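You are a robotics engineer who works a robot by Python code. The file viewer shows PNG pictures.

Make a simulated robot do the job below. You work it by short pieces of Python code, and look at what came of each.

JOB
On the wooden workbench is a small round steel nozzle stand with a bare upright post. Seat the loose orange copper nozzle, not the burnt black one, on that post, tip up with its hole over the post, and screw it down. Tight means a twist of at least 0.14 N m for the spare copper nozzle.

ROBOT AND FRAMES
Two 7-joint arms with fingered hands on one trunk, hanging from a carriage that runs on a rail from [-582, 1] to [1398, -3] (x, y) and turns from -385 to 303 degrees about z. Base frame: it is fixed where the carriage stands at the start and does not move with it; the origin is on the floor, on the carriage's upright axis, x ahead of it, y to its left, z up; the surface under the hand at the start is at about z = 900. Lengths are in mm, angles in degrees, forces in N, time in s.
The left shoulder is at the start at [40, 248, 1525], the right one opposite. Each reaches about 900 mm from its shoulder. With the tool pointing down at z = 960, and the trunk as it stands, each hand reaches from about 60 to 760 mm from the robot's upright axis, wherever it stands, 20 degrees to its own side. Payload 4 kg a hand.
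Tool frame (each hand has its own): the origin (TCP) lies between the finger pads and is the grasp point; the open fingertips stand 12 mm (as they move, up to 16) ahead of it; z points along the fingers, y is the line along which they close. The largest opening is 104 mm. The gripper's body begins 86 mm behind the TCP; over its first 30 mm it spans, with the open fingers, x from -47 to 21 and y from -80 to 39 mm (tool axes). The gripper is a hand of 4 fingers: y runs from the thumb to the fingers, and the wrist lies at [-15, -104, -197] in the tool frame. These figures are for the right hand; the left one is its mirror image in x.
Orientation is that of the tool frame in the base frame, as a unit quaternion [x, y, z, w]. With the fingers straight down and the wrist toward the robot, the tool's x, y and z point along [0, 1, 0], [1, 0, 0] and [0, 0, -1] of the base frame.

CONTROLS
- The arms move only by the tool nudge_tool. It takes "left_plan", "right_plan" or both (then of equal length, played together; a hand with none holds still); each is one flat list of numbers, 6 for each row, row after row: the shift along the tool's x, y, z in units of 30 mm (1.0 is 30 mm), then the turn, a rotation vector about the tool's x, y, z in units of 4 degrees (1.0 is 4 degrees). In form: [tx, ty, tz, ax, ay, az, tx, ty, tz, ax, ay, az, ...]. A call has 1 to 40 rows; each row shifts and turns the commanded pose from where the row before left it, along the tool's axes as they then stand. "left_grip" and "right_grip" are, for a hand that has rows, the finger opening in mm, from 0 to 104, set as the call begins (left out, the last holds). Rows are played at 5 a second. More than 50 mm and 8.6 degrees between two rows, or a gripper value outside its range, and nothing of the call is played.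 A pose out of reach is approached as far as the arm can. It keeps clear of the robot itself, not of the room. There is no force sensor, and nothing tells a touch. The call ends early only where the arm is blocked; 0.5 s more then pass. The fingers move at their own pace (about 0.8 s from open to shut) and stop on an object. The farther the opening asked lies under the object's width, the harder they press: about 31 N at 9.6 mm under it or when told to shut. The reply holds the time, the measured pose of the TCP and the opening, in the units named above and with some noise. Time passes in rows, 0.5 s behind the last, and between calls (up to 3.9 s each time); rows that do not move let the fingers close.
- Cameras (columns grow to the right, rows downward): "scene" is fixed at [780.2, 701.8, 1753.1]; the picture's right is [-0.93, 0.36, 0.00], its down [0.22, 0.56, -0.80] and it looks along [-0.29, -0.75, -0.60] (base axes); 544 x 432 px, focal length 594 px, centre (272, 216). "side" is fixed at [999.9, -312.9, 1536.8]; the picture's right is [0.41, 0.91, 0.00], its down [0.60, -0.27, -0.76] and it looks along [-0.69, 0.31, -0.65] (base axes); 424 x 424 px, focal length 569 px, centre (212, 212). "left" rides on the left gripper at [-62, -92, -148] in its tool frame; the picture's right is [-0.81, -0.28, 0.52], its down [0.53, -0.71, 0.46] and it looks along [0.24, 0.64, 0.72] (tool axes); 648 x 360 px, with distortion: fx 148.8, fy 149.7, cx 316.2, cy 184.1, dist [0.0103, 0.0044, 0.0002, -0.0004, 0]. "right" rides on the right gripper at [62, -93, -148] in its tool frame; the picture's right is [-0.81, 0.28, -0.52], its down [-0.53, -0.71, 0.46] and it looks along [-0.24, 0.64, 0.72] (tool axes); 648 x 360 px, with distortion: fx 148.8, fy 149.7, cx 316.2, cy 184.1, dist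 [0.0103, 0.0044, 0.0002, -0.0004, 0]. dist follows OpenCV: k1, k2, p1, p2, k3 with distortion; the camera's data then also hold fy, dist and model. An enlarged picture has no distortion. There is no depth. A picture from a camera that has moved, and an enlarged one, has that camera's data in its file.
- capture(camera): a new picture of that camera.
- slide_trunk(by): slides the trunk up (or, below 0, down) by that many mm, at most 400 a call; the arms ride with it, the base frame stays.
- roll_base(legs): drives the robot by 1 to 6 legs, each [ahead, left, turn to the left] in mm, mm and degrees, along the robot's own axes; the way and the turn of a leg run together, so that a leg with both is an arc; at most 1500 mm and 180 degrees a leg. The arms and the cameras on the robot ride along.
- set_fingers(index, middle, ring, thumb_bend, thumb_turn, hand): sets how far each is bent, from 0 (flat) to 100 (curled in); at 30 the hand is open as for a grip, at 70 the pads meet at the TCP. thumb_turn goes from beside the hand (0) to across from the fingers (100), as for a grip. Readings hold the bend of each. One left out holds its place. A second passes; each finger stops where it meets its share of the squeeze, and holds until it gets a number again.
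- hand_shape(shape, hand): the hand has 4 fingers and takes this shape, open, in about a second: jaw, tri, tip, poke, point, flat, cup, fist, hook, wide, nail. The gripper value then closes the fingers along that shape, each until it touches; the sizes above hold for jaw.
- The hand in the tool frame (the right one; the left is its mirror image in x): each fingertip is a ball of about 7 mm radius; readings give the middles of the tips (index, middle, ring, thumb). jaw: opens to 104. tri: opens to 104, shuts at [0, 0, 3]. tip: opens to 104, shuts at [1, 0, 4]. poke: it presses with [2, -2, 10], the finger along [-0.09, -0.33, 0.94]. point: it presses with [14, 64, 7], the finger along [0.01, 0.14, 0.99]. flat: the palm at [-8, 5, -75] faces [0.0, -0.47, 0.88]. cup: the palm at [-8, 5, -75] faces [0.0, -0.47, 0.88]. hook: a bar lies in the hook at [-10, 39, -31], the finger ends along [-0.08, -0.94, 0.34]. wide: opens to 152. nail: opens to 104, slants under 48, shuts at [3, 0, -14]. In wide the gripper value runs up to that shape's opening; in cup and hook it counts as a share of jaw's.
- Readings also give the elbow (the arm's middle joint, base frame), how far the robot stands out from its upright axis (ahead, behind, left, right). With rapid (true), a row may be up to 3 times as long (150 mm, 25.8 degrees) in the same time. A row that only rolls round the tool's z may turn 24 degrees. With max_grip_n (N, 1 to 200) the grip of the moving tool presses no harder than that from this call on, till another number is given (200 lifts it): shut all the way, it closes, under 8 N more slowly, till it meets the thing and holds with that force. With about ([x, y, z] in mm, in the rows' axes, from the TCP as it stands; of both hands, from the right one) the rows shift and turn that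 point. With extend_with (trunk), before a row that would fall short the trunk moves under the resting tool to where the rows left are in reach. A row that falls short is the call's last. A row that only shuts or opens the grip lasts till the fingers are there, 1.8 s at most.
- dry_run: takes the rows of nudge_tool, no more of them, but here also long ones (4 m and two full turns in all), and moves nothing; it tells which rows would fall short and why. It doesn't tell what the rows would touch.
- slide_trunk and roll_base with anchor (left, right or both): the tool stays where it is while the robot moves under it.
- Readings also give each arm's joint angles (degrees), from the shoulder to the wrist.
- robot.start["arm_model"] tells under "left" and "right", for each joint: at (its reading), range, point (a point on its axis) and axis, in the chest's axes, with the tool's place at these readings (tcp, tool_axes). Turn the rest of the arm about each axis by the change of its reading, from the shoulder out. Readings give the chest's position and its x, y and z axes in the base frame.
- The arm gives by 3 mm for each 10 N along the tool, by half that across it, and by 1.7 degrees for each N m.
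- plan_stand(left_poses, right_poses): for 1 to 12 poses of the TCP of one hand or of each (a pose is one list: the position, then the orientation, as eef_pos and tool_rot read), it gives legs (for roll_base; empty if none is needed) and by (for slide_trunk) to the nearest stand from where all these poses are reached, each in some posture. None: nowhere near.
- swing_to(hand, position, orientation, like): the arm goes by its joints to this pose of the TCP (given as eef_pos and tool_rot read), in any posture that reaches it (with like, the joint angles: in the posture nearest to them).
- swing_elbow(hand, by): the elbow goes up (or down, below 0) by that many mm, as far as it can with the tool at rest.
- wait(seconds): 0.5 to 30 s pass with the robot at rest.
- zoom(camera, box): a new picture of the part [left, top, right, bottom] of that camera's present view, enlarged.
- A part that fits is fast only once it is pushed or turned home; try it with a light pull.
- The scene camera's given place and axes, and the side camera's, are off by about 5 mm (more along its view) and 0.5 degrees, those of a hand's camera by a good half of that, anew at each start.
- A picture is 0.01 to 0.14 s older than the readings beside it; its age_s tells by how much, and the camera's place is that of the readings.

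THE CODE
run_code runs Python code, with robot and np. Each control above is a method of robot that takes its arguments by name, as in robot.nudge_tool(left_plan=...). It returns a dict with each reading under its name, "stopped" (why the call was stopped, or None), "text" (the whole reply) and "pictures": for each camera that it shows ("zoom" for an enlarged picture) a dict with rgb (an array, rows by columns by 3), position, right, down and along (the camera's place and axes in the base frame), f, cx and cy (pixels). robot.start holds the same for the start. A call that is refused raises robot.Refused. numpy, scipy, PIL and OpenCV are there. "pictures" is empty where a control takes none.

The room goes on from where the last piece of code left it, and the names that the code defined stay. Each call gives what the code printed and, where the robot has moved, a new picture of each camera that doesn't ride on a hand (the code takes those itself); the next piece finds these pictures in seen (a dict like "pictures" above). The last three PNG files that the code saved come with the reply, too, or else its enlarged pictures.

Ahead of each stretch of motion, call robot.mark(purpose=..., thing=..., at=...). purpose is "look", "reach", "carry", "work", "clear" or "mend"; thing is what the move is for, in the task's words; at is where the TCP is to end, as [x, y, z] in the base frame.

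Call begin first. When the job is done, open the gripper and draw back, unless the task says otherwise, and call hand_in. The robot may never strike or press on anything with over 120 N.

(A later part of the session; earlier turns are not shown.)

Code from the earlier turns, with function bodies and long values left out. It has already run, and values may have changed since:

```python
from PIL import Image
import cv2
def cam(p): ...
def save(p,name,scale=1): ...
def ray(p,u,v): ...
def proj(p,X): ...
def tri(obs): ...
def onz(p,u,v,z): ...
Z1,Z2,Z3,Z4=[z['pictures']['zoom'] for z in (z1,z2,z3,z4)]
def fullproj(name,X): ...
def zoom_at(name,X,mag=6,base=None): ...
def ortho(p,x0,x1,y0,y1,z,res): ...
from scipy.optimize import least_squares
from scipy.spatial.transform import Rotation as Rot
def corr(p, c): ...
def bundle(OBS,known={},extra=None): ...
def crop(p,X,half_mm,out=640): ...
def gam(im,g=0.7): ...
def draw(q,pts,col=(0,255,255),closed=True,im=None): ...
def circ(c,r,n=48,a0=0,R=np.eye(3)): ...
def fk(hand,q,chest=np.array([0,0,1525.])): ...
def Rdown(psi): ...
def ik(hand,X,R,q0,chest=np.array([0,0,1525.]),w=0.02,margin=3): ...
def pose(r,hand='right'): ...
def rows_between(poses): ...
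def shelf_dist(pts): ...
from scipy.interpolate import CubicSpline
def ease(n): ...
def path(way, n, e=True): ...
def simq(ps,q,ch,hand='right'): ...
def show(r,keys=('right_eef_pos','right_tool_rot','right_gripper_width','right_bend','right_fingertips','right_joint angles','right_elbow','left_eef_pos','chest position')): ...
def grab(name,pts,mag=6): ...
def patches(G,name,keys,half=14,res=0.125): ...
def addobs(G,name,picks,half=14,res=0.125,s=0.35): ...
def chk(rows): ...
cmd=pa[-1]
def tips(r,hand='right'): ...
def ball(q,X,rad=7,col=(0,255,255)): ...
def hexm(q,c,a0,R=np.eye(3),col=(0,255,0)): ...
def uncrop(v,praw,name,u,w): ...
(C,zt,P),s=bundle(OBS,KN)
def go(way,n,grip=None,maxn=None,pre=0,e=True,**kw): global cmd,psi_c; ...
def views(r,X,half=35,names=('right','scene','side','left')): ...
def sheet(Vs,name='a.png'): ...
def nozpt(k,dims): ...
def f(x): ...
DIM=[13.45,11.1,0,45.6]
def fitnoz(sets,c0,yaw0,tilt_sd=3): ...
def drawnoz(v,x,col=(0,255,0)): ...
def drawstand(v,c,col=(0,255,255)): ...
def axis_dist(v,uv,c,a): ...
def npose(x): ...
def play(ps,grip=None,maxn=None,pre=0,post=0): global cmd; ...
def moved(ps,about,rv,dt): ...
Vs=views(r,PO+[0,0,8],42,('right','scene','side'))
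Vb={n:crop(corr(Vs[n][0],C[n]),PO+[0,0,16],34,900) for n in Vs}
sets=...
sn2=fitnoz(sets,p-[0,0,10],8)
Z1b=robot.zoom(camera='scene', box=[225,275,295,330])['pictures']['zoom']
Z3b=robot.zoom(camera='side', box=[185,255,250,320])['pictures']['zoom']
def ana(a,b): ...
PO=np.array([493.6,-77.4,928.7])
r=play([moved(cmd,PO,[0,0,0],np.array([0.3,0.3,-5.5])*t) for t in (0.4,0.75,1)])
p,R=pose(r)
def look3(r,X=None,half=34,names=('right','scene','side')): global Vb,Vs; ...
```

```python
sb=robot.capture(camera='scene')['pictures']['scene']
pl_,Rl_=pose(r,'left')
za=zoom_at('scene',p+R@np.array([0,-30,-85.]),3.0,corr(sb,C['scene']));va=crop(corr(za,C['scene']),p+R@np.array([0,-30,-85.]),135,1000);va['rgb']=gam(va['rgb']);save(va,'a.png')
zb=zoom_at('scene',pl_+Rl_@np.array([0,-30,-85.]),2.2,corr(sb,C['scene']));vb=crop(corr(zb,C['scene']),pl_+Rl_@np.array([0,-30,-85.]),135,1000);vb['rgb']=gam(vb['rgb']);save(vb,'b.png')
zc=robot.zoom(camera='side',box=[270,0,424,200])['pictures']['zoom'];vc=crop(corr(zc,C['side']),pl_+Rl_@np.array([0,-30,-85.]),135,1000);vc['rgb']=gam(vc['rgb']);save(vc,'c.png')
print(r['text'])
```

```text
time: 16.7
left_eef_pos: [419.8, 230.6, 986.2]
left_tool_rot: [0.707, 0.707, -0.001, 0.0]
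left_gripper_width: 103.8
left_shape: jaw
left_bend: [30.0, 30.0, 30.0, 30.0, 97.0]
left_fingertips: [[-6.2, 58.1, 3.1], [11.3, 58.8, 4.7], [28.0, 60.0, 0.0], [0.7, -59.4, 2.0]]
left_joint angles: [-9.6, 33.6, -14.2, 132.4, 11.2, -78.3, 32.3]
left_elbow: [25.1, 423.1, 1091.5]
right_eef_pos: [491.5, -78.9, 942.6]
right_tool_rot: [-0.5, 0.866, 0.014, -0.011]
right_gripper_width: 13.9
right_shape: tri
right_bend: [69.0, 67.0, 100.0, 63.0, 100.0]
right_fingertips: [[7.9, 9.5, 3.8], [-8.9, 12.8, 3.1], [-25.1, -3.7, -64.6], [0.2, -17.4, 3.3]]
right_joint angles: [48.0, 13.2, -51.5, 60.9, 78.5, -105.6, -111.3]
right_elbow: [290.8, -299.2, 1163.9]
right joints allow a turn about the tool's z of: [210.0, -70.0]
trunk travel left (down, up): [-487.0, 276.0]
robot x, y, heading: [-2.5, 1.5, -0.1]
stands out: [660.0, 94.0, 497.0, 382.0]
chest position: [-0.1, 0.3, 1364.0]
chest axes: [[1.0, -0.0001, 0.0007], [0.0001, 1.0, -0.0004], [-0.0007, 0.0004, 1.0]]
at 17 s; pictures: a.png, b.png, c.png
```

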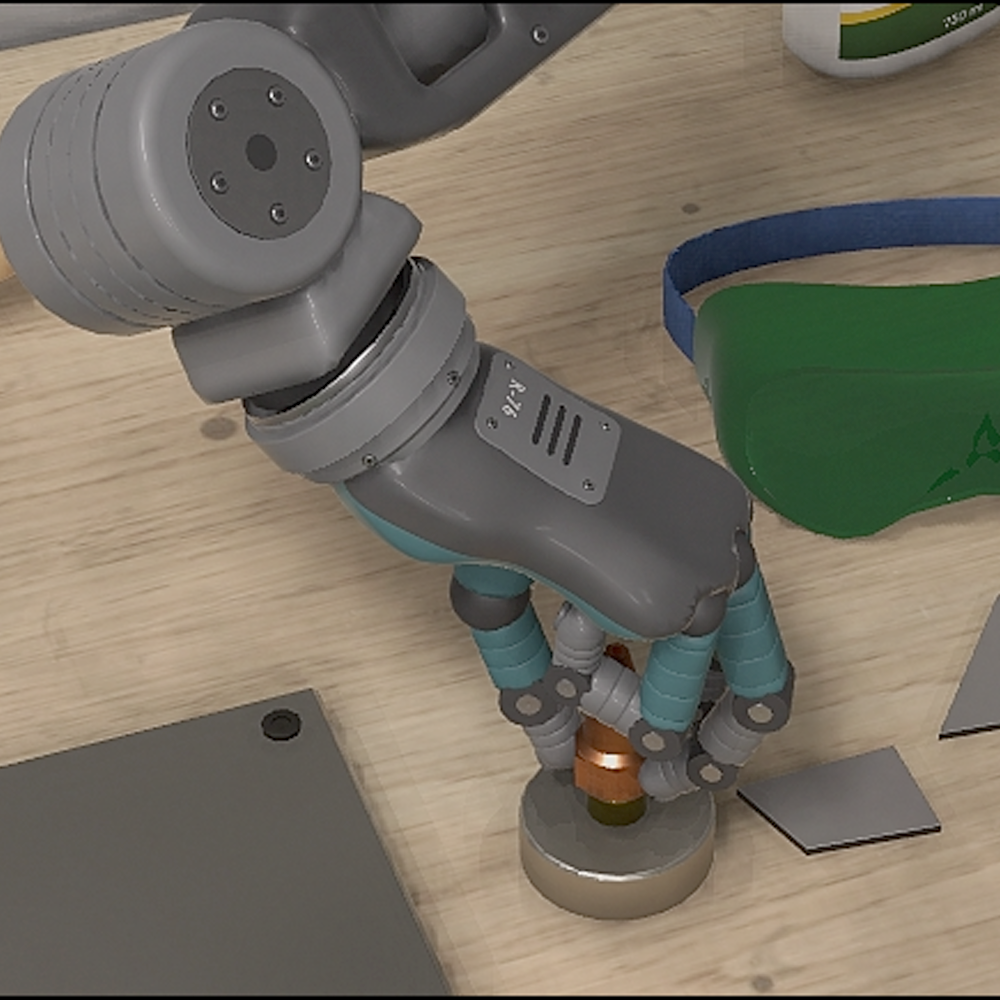

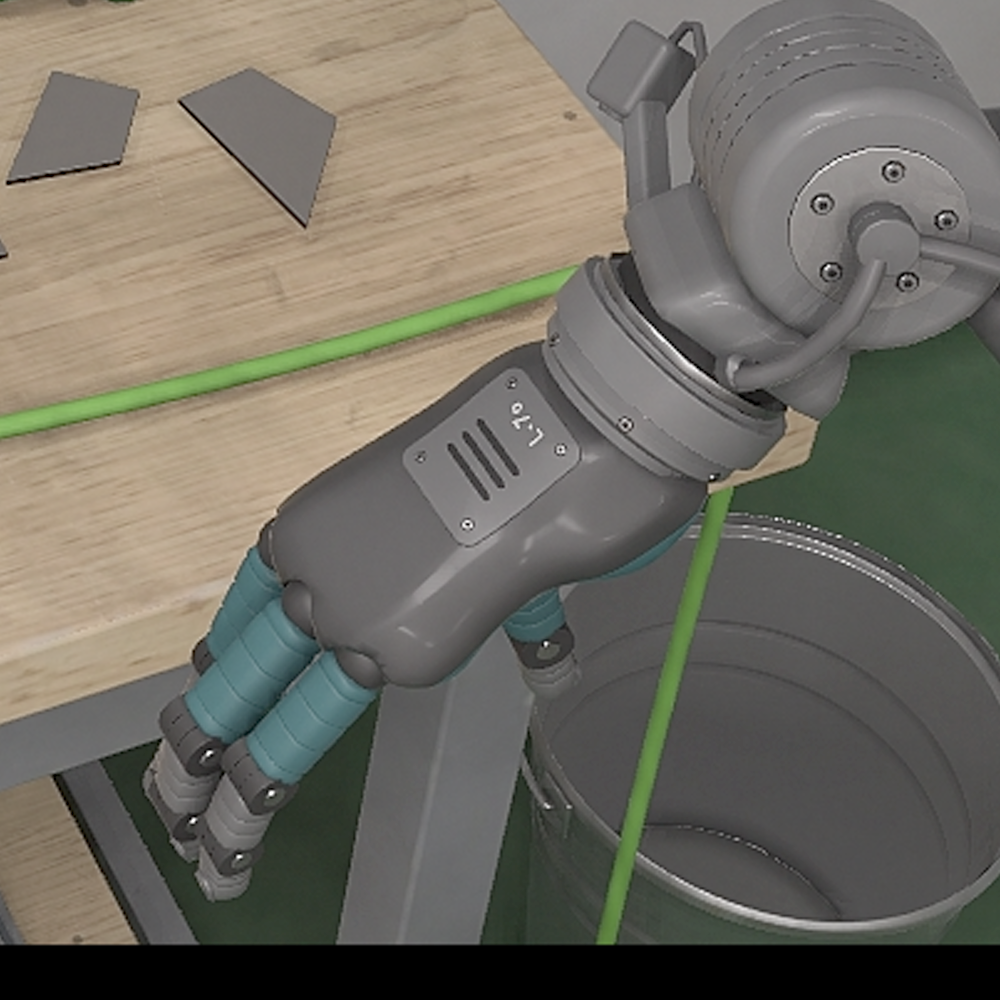

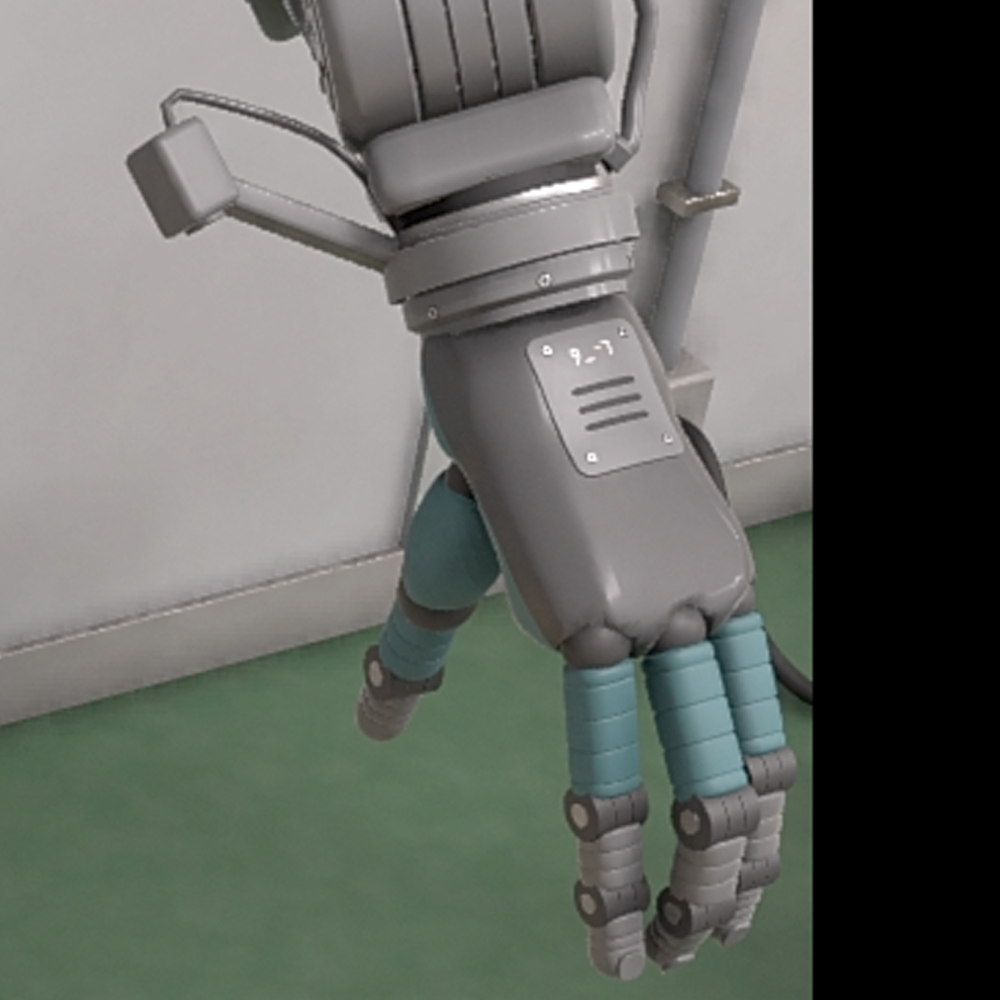

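```python
def onx(v,uv,p,R,x):
    o,d=ray(v,*uv);o=R.T@(o-p);d=R.T@d;return o+d*(x-o[0])/d[0]
print('right')
for nm,uv,x in (('mid dip',(711,773),-17),('mid pip',(760,713),-19),('mid mcp',(738,560),-14),('ring pip',(653,740),-34),('ring dip',(566,687),-33),('ring mcp',(705,610),-31),('th ip',(528,705),-8),('th mcp',(490,597),0)):
    print(nm,onx(va,uv,p,R,x))
print('left scene')
for nm,uv,x in (('ring pip',(271,794),37),('ring dip',(238,859),35),('ring mcp',(358,668),31),('mid pip',(208,755),20),('mid dip',(191,826),19),('mid mcp',(297,603),12),('th ip',(545,650),8)):
    print(nm,onx(vb,uv,pl_,Rl_,x))
print('left side')
for nm,uv,x in (('idx pip',(578,817),-15),('idx dip',(587,904),-14),('mid pip',(690,822),3),('th ip',(375,673),-9)):
    print(nm,onx(vc,uv,pl_,Rl_,x))
def t2(a,b): 
    X,e=tri([(vb,*a),(vc,*b)]);return Rl_.T@(X-pl_),np.linalg.norm(e[0]).round(1)
for nm,a,b in (('screw',(420,456),(592,457)),('screw',(467,524),(668,439)),('screw',(512,383),(547,350)),('screw',(561,449),(622,331)),('mid mcp',(300,607),(680,632)),('idx mcp',(275,548),(597,650)),('ring mcp',(355,672),(735,607)),('cam',(637,70),(182,178)),('ring pip',(255,778),(770,770)),('mid pip',(190,738),(718,817))):
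    print(nm,t2(a,b))
```

```text
right
mid dip [-17.    28.32  -6.45]
mid pip [-19.    42.8  -32.91]
mid mcp [-14.    37.1  -83.27]
ring pip [-34.    15.89 -33.87]
ring dip [-33.    -7.4  -49.65]
ring mcp [-31.    30.84 -80.05]
th ip [ -8.   -24.36 -17.3 ]
th mcp [ -0.   -34.87 -49.26]
left scene
ring pip [ 37.    54.36 -45.25]
ring dip [ 35.    60.29 -17.19]
ring mcp [ 31.    29.44 -78.44]
mid pip [ 20.    64.17 -44.78]
mid dip [ 19.    65.99 -13.29]
mid mcp [ 12.    38.03 -86.09]
th ip [  8.   -49.52 -22.04]
left side
idx pip [-15.    41.62 -31.88]
idx dip [-14.    51.47  -9.44]
mid pip [  3.    62.65 -39.13]
th ip [ -9.   -56.42 -15.05]
screw (array([   0.59,   -0.68, -114.46]), np.float64(0.6))
screw (array([  24.69,   -0.72, -114.17]), np.float64(0.8))
screw (array([   0.58,  -25.55, -132.73]), np.float64(0.6))
screw (array([  24.55,  -25.71, -132.79]), np.float64(0.5))
mid mcp (array([  9.63,  35.53, -80.07]), np.float64(0.4))
idx mcp (array([-12.25,  31.06, -77.42]), np.float64(0.1))
ring mcp (array([ 31.86,  30.75, -78.54]), np.float64(0.0))
cam (array([ -67.01, -101.17, -160.59]), np.float64(0.8))
ring pip (array([ 31.28,  56.76, -44.54]), np.float64(1.0))
mid pip (array([ 10.37,  64.37, -39.79]), np.float64(0.1))
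at 17 s; pictures: none, as the robot has not moved
```

```python
def caps(chain,step=7):
    out=[]
    for a,b in zip(chain[:-1],chain[1:]):
        a=np.array(a,float);b=np.array(b,float);n=max(2,int(np.linalg.norm(a[:3]-b[:3])/step)+1)
        out+=list(np.linspace(a,b,n))
    return out
def finger(k,ty,xt):
    # right-hand coordinates; ty: y of the tip (7..100)
    mcp={'i':(12,31,-77),'m':(-10,35.5,-80),'r':(-32,31,-78)}[k]
    o={'i':-3,'m':0,'r':-4}[k]
    dip=(np.interp(ty,[12,59,105],[28,65,92])+o/2,np.interp(ty,[12,59,105],[-3,-12,-36])-(3 if k=='r' else 0))
    pip=(np.interp(ty,[12,59,105],[43,64,75])+o,np.interp(ty,[12,59,105],[-27,-40,-52])-(4 if k=='r' else 0))
    tz=np.interp(ty,[12,59,105],[4,4,-24])-(4 if k=='r' else 0)
    return caps([(xt,ty,tz,7),(xt*.8+mcp[0]*.2,*dip,8),(xt*.5+mcp[0]*.5,*pip,9),(*mcp,10.5)])
def curled(k):
    x={'i':12,'m':-10,'r':-28}[k]
    return caps([(x+3,-5,-60,7),(x+2,-7,-43,8),(x,18,-30,9),(x-3,31,-78,10.5)])
def thumb(ty):
    return caps([(0,ty,3,7),(0,np.interp(-ty,[17,59],[-25,-54]),-17,8.5),(0,np.interp(-ty,[17,59],[-35,-50]),-50,12),(0,-40,-72,17),(0,-38,-100,14)])
def body():
    out=[]
    for x in (-33,-20,-7,9): out+=caps([(x,24,-80,14),(x,-35,-118,16)],10)
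    out+=caps([(-15,-55,-132,30),(-15,-72,-155,36),(-15,-104,-197,54)],14)
    out+=caps([(15,-72,-152,6),(60,-95,-155,6)])+[np.array([67,-101,-160,19.])]
    return out
def rhand(op):
    return np.array(finger('i',op+10,9)+finger('m',op+12,-9)+curled('r')+thumb(-17-op)+body())
def place(M,p,R): return np.c_[M[:,:3]@R.T+p,M[:,3]]
def sweep(psis,zs=(928.5,943)):
    A=[]
    for a in psis:
        for z in zs:
            for op in (0,11): A.append(place(rhand(op),np.array([0,0,z]),Rdown(a)))
    return np.vstack(A)
from scipy.spatial import cKDTree
def sdf_grid(SW):
    groups=[(rr,cKDTree(SW[np.round(SW[:,3]/2+.49)*2==rr,:3])) for rr in np.unique(np.round(SW[:,3]/2+.49)*2)]
    def f(X): return np.min([t.query(X[:,:3])[0]-rr for rr,t in groups],axis=0)-X[:,3]
    return f
def env(X):
    # X relative to the post's axis (x,y), absolute z
    bx=X[:,0]+PO[0];by=X[:,1]+PO[1];z=X[:,2]
    def box(lo,hi): return np.linalg.norm(np.c_[bx,by,z]-np.clip(np.c_[bx,by,z],lo,hi),axis=1)
    return np.min([np.where(z>900,box([180,-530,800],[2000,120,900]),np.where(by>120,by-120,z-900)),box([560,-158,800],[830,60,915]),box([180,18,800],[560,42,908]),box([402,-88,800],[454,-50,902.5])],axis=0)-X[:,3]
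def lhand(opt,ty):
    if opt=='tip': F=finger('i',ty,1)+curled('m')+curled('r');tp=(1,ty,4)
    if opt=='tri_m': F=finger('i',60,9)+finger('m',ty,-9)+curled('r');tp=(-9,ty,4)
    if opt=='jaw_r': F=finger('i',70,6)+finger('m',62,-11)+finger('r',ty,-28);tp=(-28,ty,0)
    if opt=='jaw_m': F=finger('i',60,6)+finger('m',ty,-11)+finger('r',60,-28);tp=(-11,ty,4)
    M=np.array(F+thumb(-ty)+body());M[:,0]*=-1
    return M,np.array([-tp[0],tp[1],tp[2]]),np.array([0,-ty,3.])
def lpose(opt,phi,th,beta,hf=9.5,ht=9.5,rad=34):
    # phi: heading from the post toward the left palm; th: pitch; beta: angle of the contacts from phi
    L=2*rad*np.sin(np.radians(beta))
    dx={'tip':1,'tri_m':9,'jaw_r':28,'jaw_m':11}[opt]
    ty=np.sqrt(L*L-dx*dx)/2
    M,tf,tt=lhand(opt,ty)
    hd=lambda a:np.array([np.cos(np.radians(a)),np.sin(np.radians(a)),0])
    Wf=rad*hd(phi-beta)+[0,0,900+hf];Wt=rad*hd(phi+beta)+[0,0,900+ht]
    e1=(Wf-Wt)/np.linalg.norm(Wf-Wt);zz_=-hd(phi)*np.cos(np.radians(th))-np.array([0,0,np.sin(np.radians(th))]);e2=zz_-e1*(zz_@e1);e2/=np.linalg.norm(e2)
    t1=(tf-tt)/np.linalg.norm(tf-tt);t2_=np.array([0,0,1.])-t1*t1[2];t2_/=np.linalg.norm(t2_)
    Rl=np.c_[e1,e2,np.cross(e1,e2)]@np.c_[t1,t2_,np.cross(t1,t2_)].T
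    pl=(Wf+Wt)/2-Rl@(tf+tt)/2
    return pl,Rl,M,ty
for rng in ((30,150),(60,150),(-30,150)):
    fs=sdf_grid(sweep(np.arange(rng[0],rng[1]+1,10)))
    print(rng)
    for opt in ('tip','tri_m','jaw_m','jaw_r'):
      for beta in (90,70):
        best=[]
        for phi in range(50,151,20):
            for th in range(15,61,5):
                pl,Rl,M,ty=lpose(opt,phi,th,beta);X=place(M,pl,Rl)
                e=env(X);d=fs(X);far=np.hypot(X[:,0],X[:,1])>42
                if e.min()>1: best.append((round(d[far].min(),1),round(d.min(),1),round(e.min(),1),phi,th))
        print(' ',opt,beta,[tuple(float(x) for x in b) for b in sorted(best)[::-1][:3]])
print(lpose('tri_m',90,40,90)[1])
```

```text
(30, 150)
  tip 90 [(-14.3, -14.3, 2.5, 110.0, 45.0), (-14.3, -14.3, 2.5, 70.0, 45.0), (-14.3, -14.3, 2.5, 50.0, 45.0)]
  tip 70 [(-6.9, -6.9, 2.5, 90.0, 45.0), (-6.9, -6.9, 2.5, 70.0, 45.0), (-6.9, -6.9, 2.0, 110.0, 45.0)]
  tri_m 90 [(-9.9, -9.9, 2.5, 150.0, 35.0), (-9.9, -9.9, 2.5, 130.0, 35.0), (-9.9, -9.9, 2.5, 110.0, 35.0)]
  tri_m 70 [(-2.0, -2.0, 2.5, 150.0, 35.0), (-2.0, -2.0, 2.5, 130.0, 35.0), (-2.0, -2.0, 2.5, 90.0, 35.0)]
  jaw_m 90 []
  jaw_m 70 []
  jaw_r 90 [(-16.7, -16.7, 2.5, 150.0, 30.0), (-16.7, -16.7, 2.5, 130.0, 30.0), (-16.7, -16.7, 2.5, 110.0, 30.0)]
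  jaw_r 70 [(-10.9, -10.9, 2.5, 50.0, 30.0), (-11.3, -11.3, 2.5, 70.0, 25.0), (-11.3, -11.3, 1.8, 90.0, 25.0)]
(60, 150)
  tip 90 [(-13.7, -13.8, 2.5, 50.0, 45.0), (-14.3, -14.3, 2.5, 130.0, 45.0), (-14.3, -14.3, 2.5, 110.0, 45.0)]
  tip 70 [(-6.9, -6.9, 2.5, 130.0, 45.0), (-6.9, -6.9, 2.5, 90.0, 45.0), (-6.9, -6.9, 2.5, 70.0, 45.0)]
  tri_m 90 [(-6.2, -6.2, 2.5, 50.0, 35.0), (-8.5, -8.5, 2.5, 50.0, 40.0), (-9.9, -9.9, 2.5, 150.0, 35.0)]
  tri_m 70 [(-1.6, -1.6, 2.5, 70.0, 35.0), (-1.9, -1.9, 2.5, 90.0, 35.0), (-2.0, -2.0, 2.5, 150.0, 35.0)]
  jaw_m 90 []
  jaw_m 70 []
  jaw_r 90 [(-9.3, -9.3, 2.5, 50.0, 30.0), (-11.3, -11.3, 2.5, 70.0, 25.0), (-13.3, -13.3, 2.5, 50.0, 35.0)]
  jaw_r 70 [(-3.4, -3.4, 2.5, 50.0, 30.0), (-5.2, -5.2, 2.5, 70.0, 25.0), (-7.1, -7.1, 2.5, 50.0, 35.0)]
(-30, 150)
  tip 90 [(-14.3, -14.3, 2.5, 50.0, 45.0), (-22.6, -22.6, 2.5, 150.0, 45.0), (-22.6, -22.6, 2.5, 130.0, 45.0)]
  tip 70 [(-6.9, -6.9, 1.4, 50.0, 45.0), (-18.3, -18.3, 2.5, 50.0, 50.0), (-19.2, -19.2, 2.5, 150.0, 45.0)]
  tri_m 90 [(-9.9, -9.9, 2.5, 150.0, 35.0), (-9.9, -9.9, 2.5, 130.0, 35.0), (-9.9, -9.9, 2.5, 110.0, 35.0)]
  tri_m 70 [(-2.0, -2.0, 2.5, 150.0, 35.0), (-2.0, -2.0, 2.5, 130.0, 35.0), (-2.0, -2.0, 2.5, 90.0, 35.0)]
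  jaw_m 90 []
  jaw_m 70 []
  jaw_r 90 [(-16.7, -16.7, 2.5, 150.0, 30.0), (-16.7, -16.7, 2.5, 130.0, 30.0), (-16.7, -16.7, 2.5, 110.0, 30.0)]
  jaw_r 70 [(-11.9, -11.9, 2.5, 70.0, 25.0), (-11.9, -11.9, 1.8, 90.0, 25.0), (-13.5, -13.5, 2.5, 150.0, 30.0)]
[[ 0.13  0.99  0.01]
 [ 0.64 -0.07 -0.77]
 [-0.76  0.11 -0.64]]
at 17 s; pictures: none, as the robot has not moved
```

```python
from scipy.spatial.distance import cdist
def clear(X,Y): return (cdist(X[:,:3],Y[:,:3])-X[:,3:]-Y[:,3]).min()
als=list(range(-60,241,15));print(als)
for opt,th,beta in (('tri_m',35,90),('tri_m',35,75),('tri_m',35,65),('tri_m',32,70),('tip',45,70),('jaw_r',25,70)):
    pl,Rl,M,ty=lpose(opt,90,th,beta);X=place(M,pl,Rl);e=env(X);i=np.argsort(e)[:3]
    print(opt,th,beta,'env',e[i],M[i,:3].round().tolist())
    for z in (929,943):
        print('   ',z,[int(round(min(clear(X,place(rhand(op),np.array([0,0,z]),Rdown(90-a))) for op in (0,11)))) for a in als])
```

```text
[-60, -45, -30, -15, 0, 15, 30, 45, 60, 75, 90, 105, 120, 135, 150, 165, 180, 195, 210, 225, 240]
tri_m 35 90 env [1.96 2.5  2.76] [[-0.0, -34.0, 3.0], [9.0, 34.0, 4.0], [28.0, 18.0, -30.0]]
    929 [-5, -4, -2, 0, -5, -6, -8, -9, -5, -4, 1, -1, -1, 3, 7, 8, 2, -1, 0, 0, 3]
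    943 [3, 6, 5, -2, -7, -8, -8, -5, -4, 0, 5, 8, 6, 7, 11, 11, 6, 3, 4, 4, 7]
tri_m 35 75 env [2.5  2.5  2.85] [[9.0, 33.0, 4.0], [-0.0, -33.0, 3.0], [28.0, 18.0, -30.0]]
    929 [-2, 0, 0, 4, 2, 0, -3, -2, 0, 2, 5, 2, 1, 3, 7, 14, 10, 7, 7, 7, 5]
    943 [7, 9, 9, 5, 0, -1, -1, 2, 2, 7, 10, 13, 10, 10, 13, 18, 14, 11, 11, 11, 13]
tri_m 35 65 env [2.5  2.5  3.02] [[9.0, 30.0, 4.0], [-0.0, -30.0, 3.0], [28.0, 18.0, -30.0]]
    929 [0, 3, 1, 5, 7, 4, 0, 1, 3, 5, 5, 4, 2, 3, 7, 13, 15, 12, 11, 7, 4]
    943 [10, 11, 11, 10, 5, 3, 3, 6, 7, 10, 12, 14, 13, 12, 14, 18, 18, 16, 15, 15, 15]
tri_m 32 70 env [0.84 0.84 2.44] [[28.0, 18.0, -30.0], [28.0, 18.0, -30.0], [28.0, 12.0, -33.0]]
    929 [0, 3, 2, 5, 7, 3, 0, 1, 3, 5, 5, 4, 1, 3, 8, 14, 16, 13, 12, 8, 4]
    943 [10, 11, 12, 11, 6, 4, 4, 7, 8, 11, 12, 14, 12, 12, 14, 19, 20, 17, 16, 16, 16]
tip 45 70 env [2.5  2.5  4.03] [[-1.0, 32.0, 4.0], [-0.0, -32.0, 3.0], [28.0, 18.0, -30.0]]
    929 [-5, -2, -3, -6, -7, -4, -6, -2, -2, 1, -18, -7, -6, -14, -8, 4, 2, 1, 3, 7, 3]
    943 [2, 4, 2, 2, -1, -2, 0, 1, 3, 8, -5, 2, 4, -3, 2, 8, 6, 6, 8, 11, 11]
jaw_r 25 70 env [1.85 2.5  2.5 ] [[15.0, -104.0, -197.0], [28.0, 29.0, 0.0], [-0.0, -29.0, 3.0]]
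    929 [3, 5, 5, 3, 2, -3, -7, -7, -9, -10, -8, -7, -3, 4, 9, 14, 11, 4, 0, -2, -1]
    943 [13, 12, 8, 5, 1, -6, -10, -9, -9, -6, -5, -2, 2, 9, 17, 20, 14, 8, 4, 2, 3]
at 17 s; pictures: none, as the robot has not moved
```

```python
NB=np.array([-1.5,-1.7,10.8])   # nozzle base in the tool frame
def turn(deg,n,dz=0,dxy=(0,0),e=True):
    ax=cmd[0]+cmd[1]@NB
    ts=(ease(n) if e else np.linspace(0,1,n+1))[1:]
    return [moved(cmd,ax,[0,0,-deg*t],np.array([dxy[0],dxy[1],dz])*t) for t in ts]
def standviews():
    return (robot.zoom(camera='scene', box=[225,270,295,325])['pictures']['zoom'],robot.zoom(camera='side', box=[185,250,250,315])['pictures']['zoom'])
SV=[standviews()]
print(cmd[0]+cmd[1]@NB)
robot.mark(purpose='work',thing='orange copper nozzle',at=[492,-79,942])
r=play(turn(78,12,dz=0.3))
p,R=pose(r)
SV.append(standviews())
def cmp(a,b):
    Image.fromarray(gam(np.hstack([a[0]['rgb'],b[0]['rgb']]))).resize((1632,648),Image.LANCZOS).save('a.png')
    Image.fromarray(gam(np.hstack([a[1]['rgb'],b[1]['rgb']]))).resize((1484,742),Image.LANCZOS).save('b.png')
cmp(SV[-2],SV[-1])
Vs=views(r,PO+[0,0,8],42,('right',));save(Vs['right'][1],'c.png')
```

```text
[492.71 -78.91 927.18]
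t 19.6 stopped None
  right_eef_pos [490.3, -76.6, 941.5]
  right_tool_rot [0.156, 0.987, 0.023, -0.002]
  right_gripper_width 13.5
  right_bend [69.0, 66.0, 100.0, 63.0, 100.0]
  right_fingertips [[7.9, 9.5, 3.8], [-8.9, 12.8, 3.1], [-25.1, -3.7, -64.6], [-0.8, -17.5, 2.2]]
  right_joint angles [22.8, 27.2, -36.3, 97.2, 59.5, -67.9, -38.6]
  right_elbow [181.1, -379.0, 1102.7]
  left_eef_pos [419.1, 230.8, 986.4]
  chest position [-0.0, -0.7, 1365.3]
  psi 72.02 z axis [0.0032, 0.0461, -0.9989]
  cmd [491.77 -77.29 938.35] meas-cmd [-1.47  0.69  3.15] rot err [0.25 0.02 0.04]
at 20 s; pictures: scene, side, a.png, b.png, c.png
```

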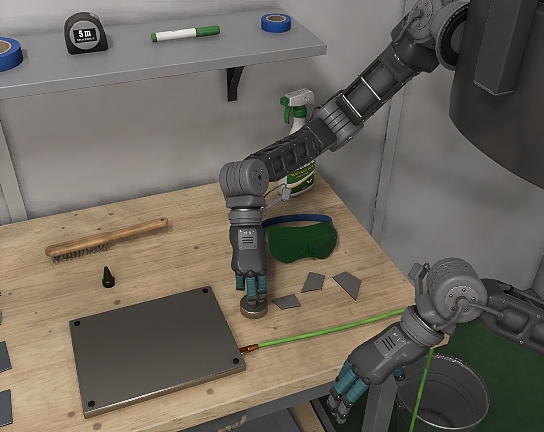

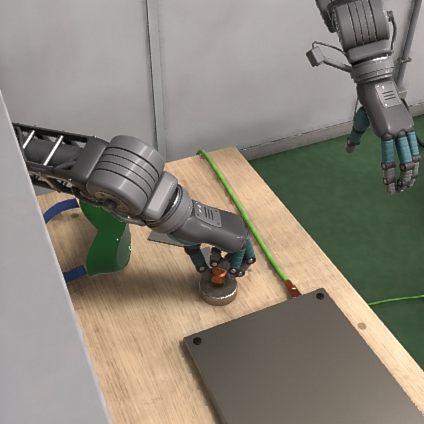

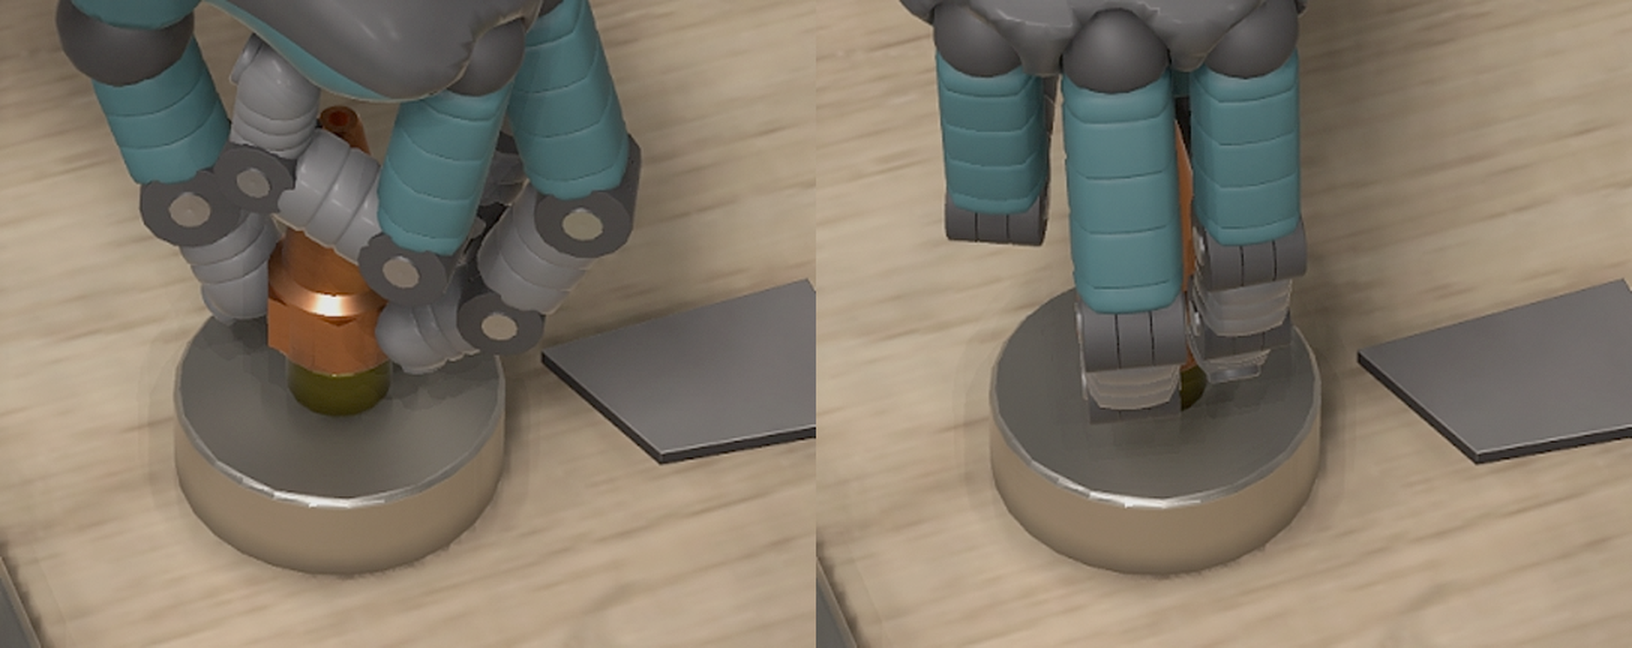

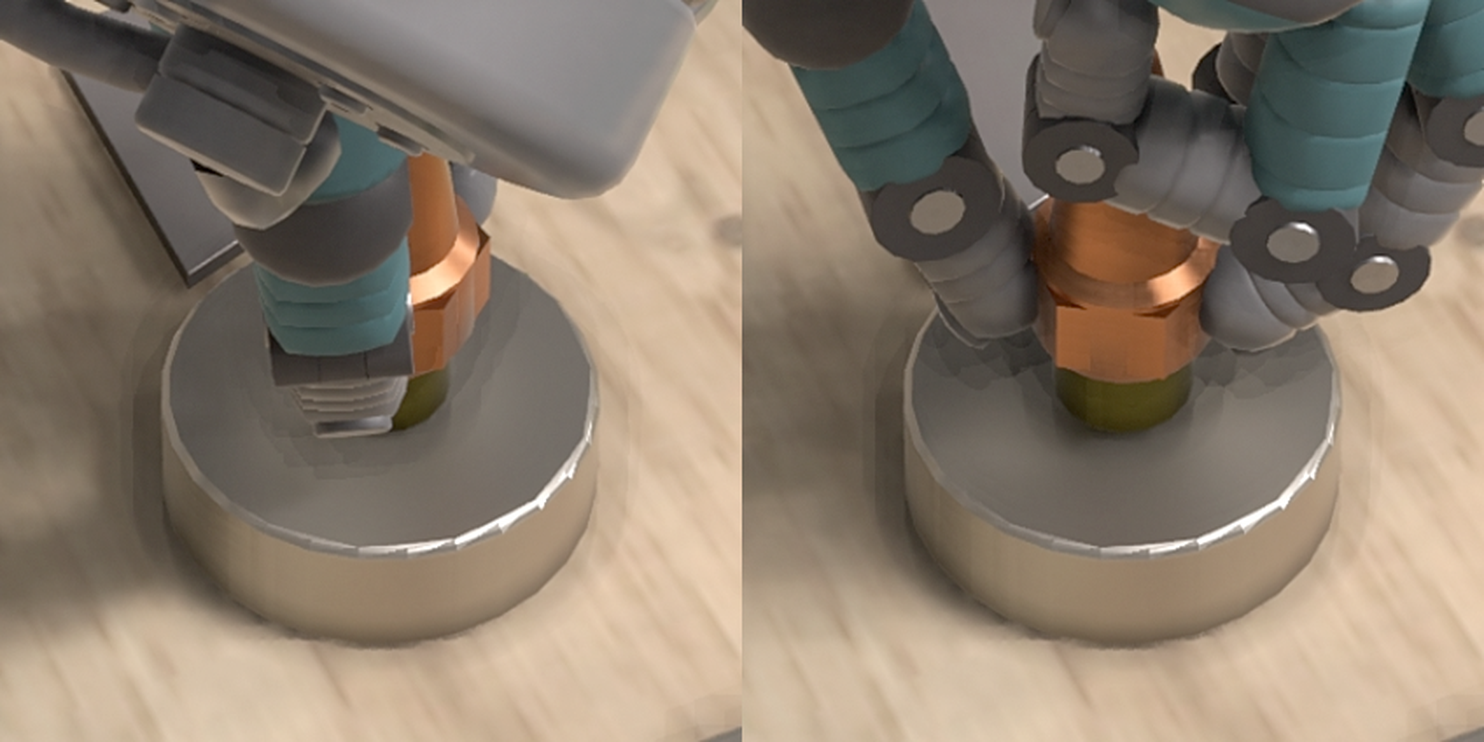

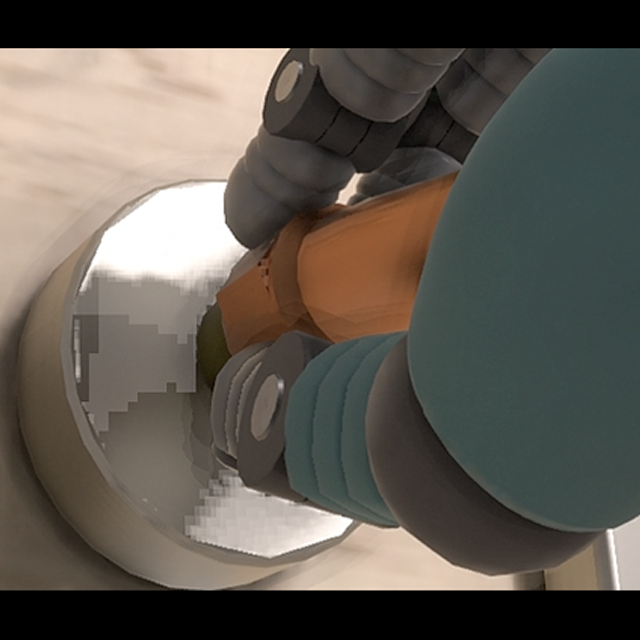

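```python
def fityz(sets,yaw0,z0=932,free=0.15):
    def f(x):
        Rn=Rot.from_euler('z',x[3],degrees=True);r=[]
        for v,pk in sets:
            for k,uv in pk.items():
                X=x[:3]+Rn.apply(nozpt(k,DIM))
                r+=list((proj(v,X)[0]-uv)*((X-v['position'])@v['along'])/v['f']/.2)
        return r+list((x[:2]-PO[:2])/free)
    s=least_squares(f,np.r_[PO[:2],z0,yaw0]);print(s.x,'res',np.abs(s.fun).max());return s.x
sc=lambda d,k=1.75:{a:(b[0]/k,b[1]/k) for a,b in d.items()}
fityz([(corr(SV[0][1],C['side']),sc({('t',60):(490,237),('b',60):(489,303),('t',0):(443,309),('b',0):(442,370)}))],9)
fityz([(corr(SV[1][1],C['side']),sc({('t',0):(314,309),('b',0):(315,369),('t',60):(424,315),('b',60):(424,376)}))],-69)
```

```text
[493.66 -77.28 932.48   9.13] res 2.4233780583510987
[493.53 -77.56 932.5  -60.49] res 1.23135317341161
at 20 s; pictures: none, as the robot has not moved
```

```python
def lhand(opt,ty,iy=52):
    F=finger('i',iy,6)+finger('m',ty,-11)+curled('r');tp=(-11,ty,4)
    M=np.array(F+thumb(-ty)+body());M[:,0]*=-1
    return M,np.array([-tp[0],tp[1],tp[2]]),np.array([0,-ty,3.])
als=list(range(-75,151,15));print(als)
for th,beta in ((33,80),(33,72),(35,72),(33,66)):
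    pl,Rl,M,ty=lpose('jaw_m',90,th,beta);X=place(M,pl,Rl);e=env(X);i=np.argsort(e)[:4]
    print(th,beta,'ty',round(ty,1),'env',e[i],M[i,:3].round().tolist())
    for z in (929,937,942):
        print('   ',z,[int(round(min(clear(X,place(rhand(op),np.array([0,0,z]),Rdown(90-a))) for op in (0,9)))) for a in als])
ch=np.array(r['chest position'])
for phi in (70,80,90,100,110):
    pl,Rl,M,ty=lpose('jaw_m',phi,34,70);X=place(M,pl,Rl);e=env(X);pl=pl+[PO[0],PO[1],0]
    q,er=ik('left',pl,Rl,np.array(r['left_joint angles']),ch);print(phi,'env',np.sort(e)[:6],q.round(),round(er,1),fk('left',q,ch)[2][[3,5]].round().tolist())
    Lp=[pose(r,'left'),(pl-Rl[:,2]*60,Rl),(pl,Rl)]
    Rp=[cmd]*3
    ax=cmd[0]+cmd[1]@NB
    for a in (-30,-60,-75,-90,-102,-120): Rp.append(moved(cmd,ax,[0,0,a],[0,0,3]));Lp.append(Lp[-1])
    print('   ',robot.dry_run(right_plan=rows_between(Rp),left_plan=rows_between(Lp))['text'].split('\n')[:2])
```

```text
[-75, -60, -45, -30, -15, 0, 15, 30, 45, 60, 75, 90, 105, 120, 135, 150]
33 80 ty 33.0 env [2.29 2.5  2.78 2.78] [[-0.0, -33.0, 3.0], [11.0, 33.0, 4.0], [28.0, 18.0, -30.0], [28.0, 18.0, -30.0]]
    929 [-1, -1, 0, 1, 5, 1, -2, -6, -6, -3, -2, 1, 2, 2, 4, 9]
    937 [5, 4, 6, 6, 5, -1, -3, -6, -3, -2, 1, 4, 6, 7, 8, 12]
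    942 [9, 7, 10, 9, 4, -1, -3, -3, 0, 0, 3, 6, 8, 10, 11, 14]
33 72 ty 31.9 env [2.5 2.5 2.9 2.9] [[11.0, 32.0, 4.0], [-0.0, -32.0, 3.0], [28.0, 18.0, -30.0], [28.0, 18.0, -30.0]]
    929 [1, 0, 3, 2, 5, 5, 1, -3, -3, -1, 0, 2, 2, 3, 5, 9]
    937 [7, 6, 8, 7, 9, 3, 0, -2, 0, 1, 4, 5, 6, 9, 9, 12]
    942 [11, 9, 11, 11, 8, 3, 0, -1, 2, 3, 6, 7, 9, 12, 12, 15]
35 72 ty 31.9 env [2.5  2.5  4.25 4.25] [[11.0, 32.0, 4.0], [-0.0, -32.0, 3.0], [28.0, 18.0, -30.0], [28.0, 18.0, -30.0]]
    929 [0, -1, 2, 1, 5, 3, 0, -4, -4, -2, 0, 1, 3, 2, 5, 9]
    937 [7, 5, 7, 6, 7, 2, -2, -4, -1, -1, 2, 5, 6, 8, 8, 12]
    942 [10, 8, 10, 10, 7, 1, -1, -3, 1, 1, 5, 7, 9, 11, 12, 14]
33 66 ty 30.6 env [2.5  2.5  3.03 3.03] [[11.0, 31.0, 4.0], [-0.0, -31.0, 3.0], [28.0, 18.0, -30.0], [28.0, 18.0, -30.0]]
    929 [3, 1, 4, 3, 6, 8, 3, -1, 0, 0, 0, 3, 2, 3, 4, 8]
    937 [9, 7, 9, 9, 10, 6, 2, 0, 2, 3, 5, 6, 6, 9, 10, 12]
    942 [13, 11, 12, 12, 11, 6, 2, 2, 5, 5, 8, 8, 9, 13, 13, 15]
70 env [2.5  2.5  3.61 3.61 5.14 5.98] [  9.  -6. -10.  77.  63. -60. -21.] 0.0 [[119.0, 206.0, 1052.0], [461.0, 139.0, 998.0]]
    ['every row is in reach', 'left fingertips at the last pose, as now bent (base frame): [[546.0, -96.0, 927.0], [553.0, -89.0, 912.0], [561.0, -78.0, 901.0], [444.0, -43.0, 904.0]]']
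80 env [2.5  2.5  3.61 3.61 5.14 5.98] [  3.  -3. -15.  84.  61. -47. -12.] 0.0 [[86.0, 221.0, 1044.0], [424.0, 130.0, 998.0]]
    ['every row is in reach', 'left fingertips at the last pose, as now bent (base frame): [[548.0, -86.0, 927.0], [554.0, -79.0, 912.0], [560.0, -67.0, 901.0], [438.0, -53.0, 904.0]]']
90 env [2.5  2.5  3.61 3.61 5.14 5.85] [  0.   4. -25.  89.  54. -31.   5.] 0.0 [[70.0, 260.0, 1041.0], [389.0, 115.0, 998.0]]
    ['every row is in reach', 'left fingertips at the last pose, as now bent (base frame): [[549.0, -77.0, 927.0], [553.0, -68.0, 912.0], [557.0, -56.0, 901.0], [435.0, -63.0, 904.0]]']
100 env [2.29 2.5  3.61 3.61 4.89 5.14] [ -3.   6. -30.  93.  30. -21.  33.] 0.0 [[52.0, 266.0, 1040.0], [357.0, 94.0, 998.0]]
    ['every row is in reach', 'left fingertips at the last pose, as now bent (base frame): [[548.0, -67.0, 927.0], [551.0, -58.0, 912.0], [552.0, -45.0, 901.0], [433.0, -73.0, 904.0]]']
110 env [1.96 2.5  3.61 3.61 4.61 5.14] [-11.  -5. -23.  95.  11. -20.  39.] 0.0 [[8.0, 206.0, 1044.0], [330.0, 67.0, 998.0]]
    ['every row is in reach', 'left fingertips at the last pose, as now bent (base frame): [[545.0, -58.0, 927.0], [546.0, -49.0, 912.0], [546.0, -35.0, 901.0], [433.0, -84.0, 904.0]]']
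at 20 s; pictures: scene, side
```

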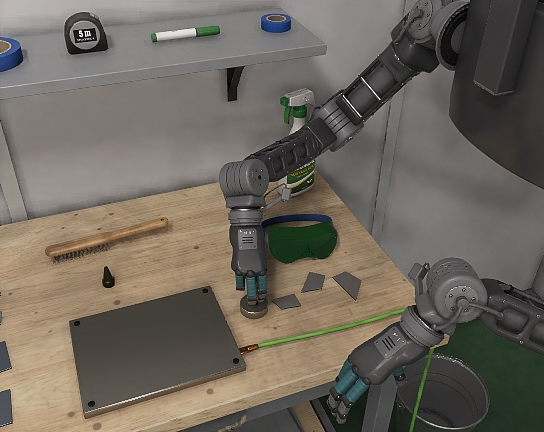

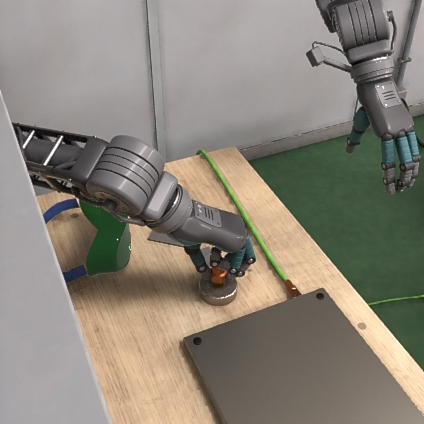

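```python
Rt=Rdown(72).T@cmd[1]   # tilt of the right hand in its own frame
def rsph(psi,zb,op):
    Rr=Rdown(psi)@Rt;return place(rhand(op),np.array([0,0,zb])-Rr@NB,Rr)
als=list(range(-75,166,15));print(als)
for iy in (52,70):
  lhand.__defaults__=(iy,)
  for th,beta in ((32,70),(32,66)):
    pl,Rl,M,ty=lpose('jaw_m',90,th,beta,11,11.5);X=place(M,pl,Rl);e=env(X);i=np.argsort(e)[:4]
    print(iy,th,beta,'ty',round(ty,1),'env',e[i],M[i,:3].round().tolist())
    for z in (918,926,932):
        print('   ',z,[int(round(min(clear(X,rsph(90-a,z,op)) for op in (0,9)))) for a in als])
    for a in (15,30,45,60):
        Y=rsph(90-a,926,9);Dm=cdist(X[:,:3],Y[:,:3])-X[:,3:]-Y[:,3];i,j=np.unravel_index(Dm.argmin(),Dm.shape);print('      ',a,M[i].round(),rhand(9)[j].round())
```

```text
[-75, -60, -45, -30, -15, 0, 15, 30, 45, 60, 75, 90, 105, 120, 135, 150, 165]
52 32 70 ty 31.5 env [3.85 3.85 4.   4.5 ] [[28.0, 18.0, -30.0], [28.0, 18.0, -30.0], [11.0, 31.0, 4.0], [-0.0, -31.0, 3.0]]
    918 [1, 0, 3, 1, 4, 7, 3, -1, -1, -1, -1, 2, 1, 2, 5, 10, 15]
    926 [8, 5, 7, 6, 8, 6, 2, 0, 2, 2, 3, 5, 5, 7, 9, 12, 18]
    932 [12, 10, 11, 11, 11, 6, 3, 2, 4, 5, 7, 8, 8, 12, 12, 15, 20]
       15 [-11.  40. -64.  10.] [-10.  47. -29.   9.]
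       30 [-10.  44. -58.  10.] [-10.  47. -29.   9.]
       45 [-10.  53. -45.   9.] [-10.  47. -29.   9.]
       60 [-10.  49. -51.  10.] [ 10.  43. -29.   9.]
52 32 66 ty 30.6 env [3.94 3.94 4.   4.5 ] [[28.0, 18.0, -30.0], [28.0, 18.0, -30.0], [11.0, 31.0, 4.0], [-0.0, -31.0, 3.0]]
    918 [2, 0, 3, 1, 4, 9, 4, 0, 0, 0, -1, 3, 1, 3, 4, 9, 15]
    926 [9, 6, 8, 8, 9, 8, 3, 1, 3, 3, 4, 6, 5, 8, 9, 13, 17]
    932 [13, 11, 12, 12, 13, 8, 4, 3, 6, 6, 7, 8, 9, 12, 13, 15, 20]
       15 [-11.  40. -64.  10.] [-10.  47. -29.   9.]
       30 [-10.  49. -51.  10.] [-10.  47. -29.   9.]
       45 [-10.  53. -45.   9.] [-10.  47. -29.   9.]
       60 [ -8.  58. -20.   8.] [ -9.  39. -13.   8.]
70 32 70 ty 31.5 env [3.85 3.85 4.   4.5 ] [[28.0, 18.0, -30.0], [28.0, 18.0, -30.0], [11.0, 31.0, 4.0], [-0.0, -31.0, 3.0]]
    918 [1, 0, 3, 1, 4, 7, 5, 3, 4, 4, 5, 4, 2, 2, 5, 10, 15]
    926 [8, 5, 7, 6, 8, 6, 4, 2, 5, 6, 9, 11, 8, 7, 9, 12, 18]
    932 [12, 10, 11, 11, 11, 6, 4, 4, 7, 7, 11, 15, 13, 12, 12, 15, 20]
       15 [-11.  42. -66.  10.] [-10.  47. -29.   9.]
       30 [-10.  47. -60.  10.] [-10.  47. -29.   9.]
       45 [-10.  58. -49.   9.] [-10.  47. -29.   9.]
       60 [-10.  47. -60.  10.] [ 10.  43. -29.   9.]
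70 32 66 ty 30.6 env [3.94 3.94 4.   4.5 ] [[28.0, 18.0, -30.0], [28.0, 18.0, -30.0], [11.0, 31.0, 4.0], [-0.0, -31.0, 3.0]]
    918 [2, 0, 3, 1, 4, 9, 7, 4, 4, 5, 5, 5, 3, 3, 4, 9, 15]
    926 [9, 6, 8, 8, 9, 8, 5, 4, 7, 7, 11, 11, 9, 8, 9, 13, 17]
    932 [13, 11, 12, 12, 13, 8, 6, 5, 8, 9, 13, 16, 14, 12, 13, 15, 20]
       15 [-11.  42. -66.  10.] [-10.  47. -29.   9.]
       30 [-10.  47. -60.  10.] [-10.  47. -29.   9.]
       45 [-10.  58. -49.   9.] [-10.  47. -29.   9.]
       60 [-10.  53. -54.  10.] [ 10.  43. -29.   9.]
at 20 s; pictures: none, as the robot has not moved
```

```python
from scipy.spatial.transform import Slerp
lhand.__defaults__=(76,)
pl,Rl,M,ty=lpose('jaw_m',90,32,68,11,11.5);LG=(pl+[PO[0],PO[1],0],Rl)
print(LG, ty)
robot.mark(purpose='reach',thing='nozzle stand',at=[float(x) for x in LG[0].round(1)])
r=robot.set_fingers(index=19,middle=42,ring=100,thumb_bend=42,thumb_turn=100,hand='left')
print(r['left_bend'],r['left_fingertips'],r['left_gripper_width'],r['left_eef_pos'])
lcmd=(np.array([420,230.3,986.3]),Rdown(0))
def lpath(pts,R1,n,rot_end=0.8):
    Wp=np.array([lcmd[0]]+pts,float);d=np.r_[0,np.cumsum(np.linalg.norm(np.diff(Wp,axis=0),axis=1))]
    cs=CubicSpline(d/d[-1],Wp,bc_type='natural');sl=Slerp([0,1],Rot.from_matrix([lcmd[1],R1]))
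    return [(cs(t),sl(min(1,t/rot_end)).as_matrix()) for t in ease(n)[1:]]
LP=lpath([np.array([462,95,978.]),LG[0]-Rl[:,2]*75+[0,0,4],LG[0]-Rl[:,2]*24],Rl,14,0.85)
RP=turn(42,14,dz=0)
print(chk(rows_between([lcmd]+LP)))
Mo=lhand('jaw_m',46)[0]
for (a,b),(c_,d_) in zip(LP,RP):
    X=place(Mo,a-[PO[0],PO[1],0],b);print(a.round(),round(env(X).min(),1),round(clear(X,place(rhand(0),c_-[PO[0],PO[1],0],d_)),1))
print(robot.dry_run(left_plan=rows_between([lcmd]+LP),right_plan=rows_between([cmd]+RP))['text'])
```

```text
(array([492.64, -64.58, 917.7 ]), array([[ 0.17,  0.99,  0.01],
       [ 0.52, -0.08, -0.85],
       [-0.83,  0.15, -0.53]])) 31.040753930852592
[20.0, 42.0, 73.0, 42.0, 99.0] [[-7.8, 71.7, -2.8], [11.1, 44.2, 4.1], [27.2, 2.4, -6.6], [0.2, -43.1, 3.2]] 101.0 [419.2, 230.9, 986.4]
(np.float64(27.460655190602928), np.float64(6.13804626615444))
[423. 218. 985.] 121.2 234.6
[428. 203. 984.] 108.7 218.9
[433. 184. 983.] 94.9 200.3
[440. 162. 982.] 81.4 179.6
[447. 139. 980.] 70.8 157.6
[455. 114. 979.] 66.0 135.0
[464.  89. 978.] 64.7 112.7
[474.  63. 977.] 58.7 91.4
[482.  38. 974.] 51.4 67.6
[489.  15. 968.] 45.4 47.0
[492.  -4. 960.] 38.1 31.1
[493. -21. 949.] 27.3 23.4
[493. -34. 939.] 20.2 20.1
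[492. -44. 930.] 13.7 19.5
every row is in reach
left fingertips at the last pose, as now bent (base frame): [[560.0, -51.0, 948.0], [537.0, -45.0, 925.0], [498.0, -24.0, 911.0], [448.0, -43.0, 921.0]]
right fingertips at the last pose, as now bent (base frame): [[496.0, -65.0, 934.0], [508.0, -77.0, 935.0], [499.0, -102.0, 1002.0], [478.0, -86.0, 934.0]]
at 21 s; pictures: scene, side
```

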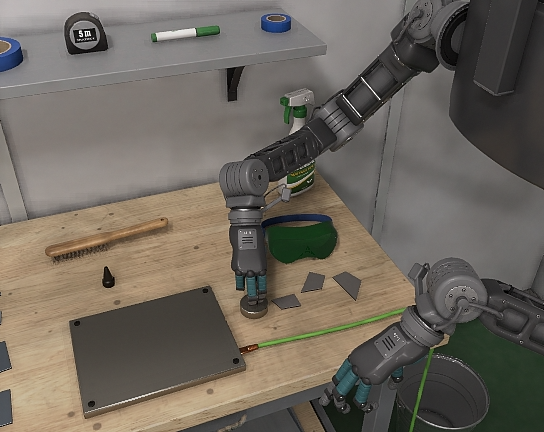

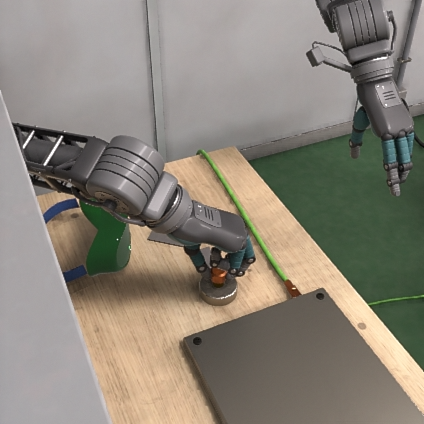

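```python
def play2(RP,LP,**kw):
    global cmd,lcmd
    a=dict(kw)
    if RP: a['right_plan']=rows_between([cmd]+RP)
    if LP: a['left_plan']=rows_between([lcmd]+LP)
    r=robot.nudge_tool(**a)
    if RP: cmd=RP[-1]
    if LP: lcmd=LP[-1]
    rep(r);return r
def rep(r):
    print('t',r['time'],'stopped',r['stopped'])
    for h,c_ in (('right',cmd),('left',lcmd)):
        pm,Rm=pose(r,h)
        print(' ',h,pm,'meas-cmd',pm-c_[0],'rot err',np.degrees(Rot.from_matrix(Rm@c_[1].T).as_rotvec()),'w',r[h+'_gripper_width'],r[h+'_bend'],r[h+'_fingertips'])
    R_=pose(r)[1];print('  psi',round(np.degrees(np.arctan2(R_[1,1],R_[0,1])),1),r['right_joint angles'],r['right_elbow'],r['chest position'])
robot.mark(purpose='reach',thing='nozzle stand',at=[float(x) for x in LP[-1][0].round(1)])
r=play2(RP,LP)
SV.append(standviews());cmp(SV[-2],SV[-1])
TL=tips(r,'left')
Vs=views(r,PO+[0,20,-5],65)
for n,(z,v) in Vs.items():
    drawstand(v,PO)
    for i in (0,1,2,3): ball(v,TL[i],6.5,(255,255,0))
sheet(Vs,'c.png')
```

```text
t 24.2 stopped None
  right [492.8 -74.2 942.4] meas-cmd [-0.3   2.87  4.05] rot err [ 0.18 -0.36  0.1 ] w 13.1 [68.0, 66.0, 100.0, 63.0, 100.0] [[7.2, 10.0, 3.9], [-7.5, 13.9, 2.9], [-25.1, -3.7, -64.6], [-0.1, -15.8, 2.7]]
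  left [494.1 -42.6 930.4] meas-cmd [ 1.74  1.63 -0.02] rot err [-0.05  0.06 -0.21] w 102.0 [20.0, 42.0, 100.0, 45.0, 99.0] [[-9.0, 72.1, -4.0], [11.1, 44.2, 4.1], [25.2, -9.2, -62.9], [0.2, -43.1, 3.2]]
  psi 30.1 [10.2, 20.7, -32.1, 109.3, 19.1, -66.4, 7.9] [118.9, -346.7, 1061.7] [0.5, -0.3, 1365.4]
at 24 s; pictures: scene, side, a.png, b.png, c.png
```

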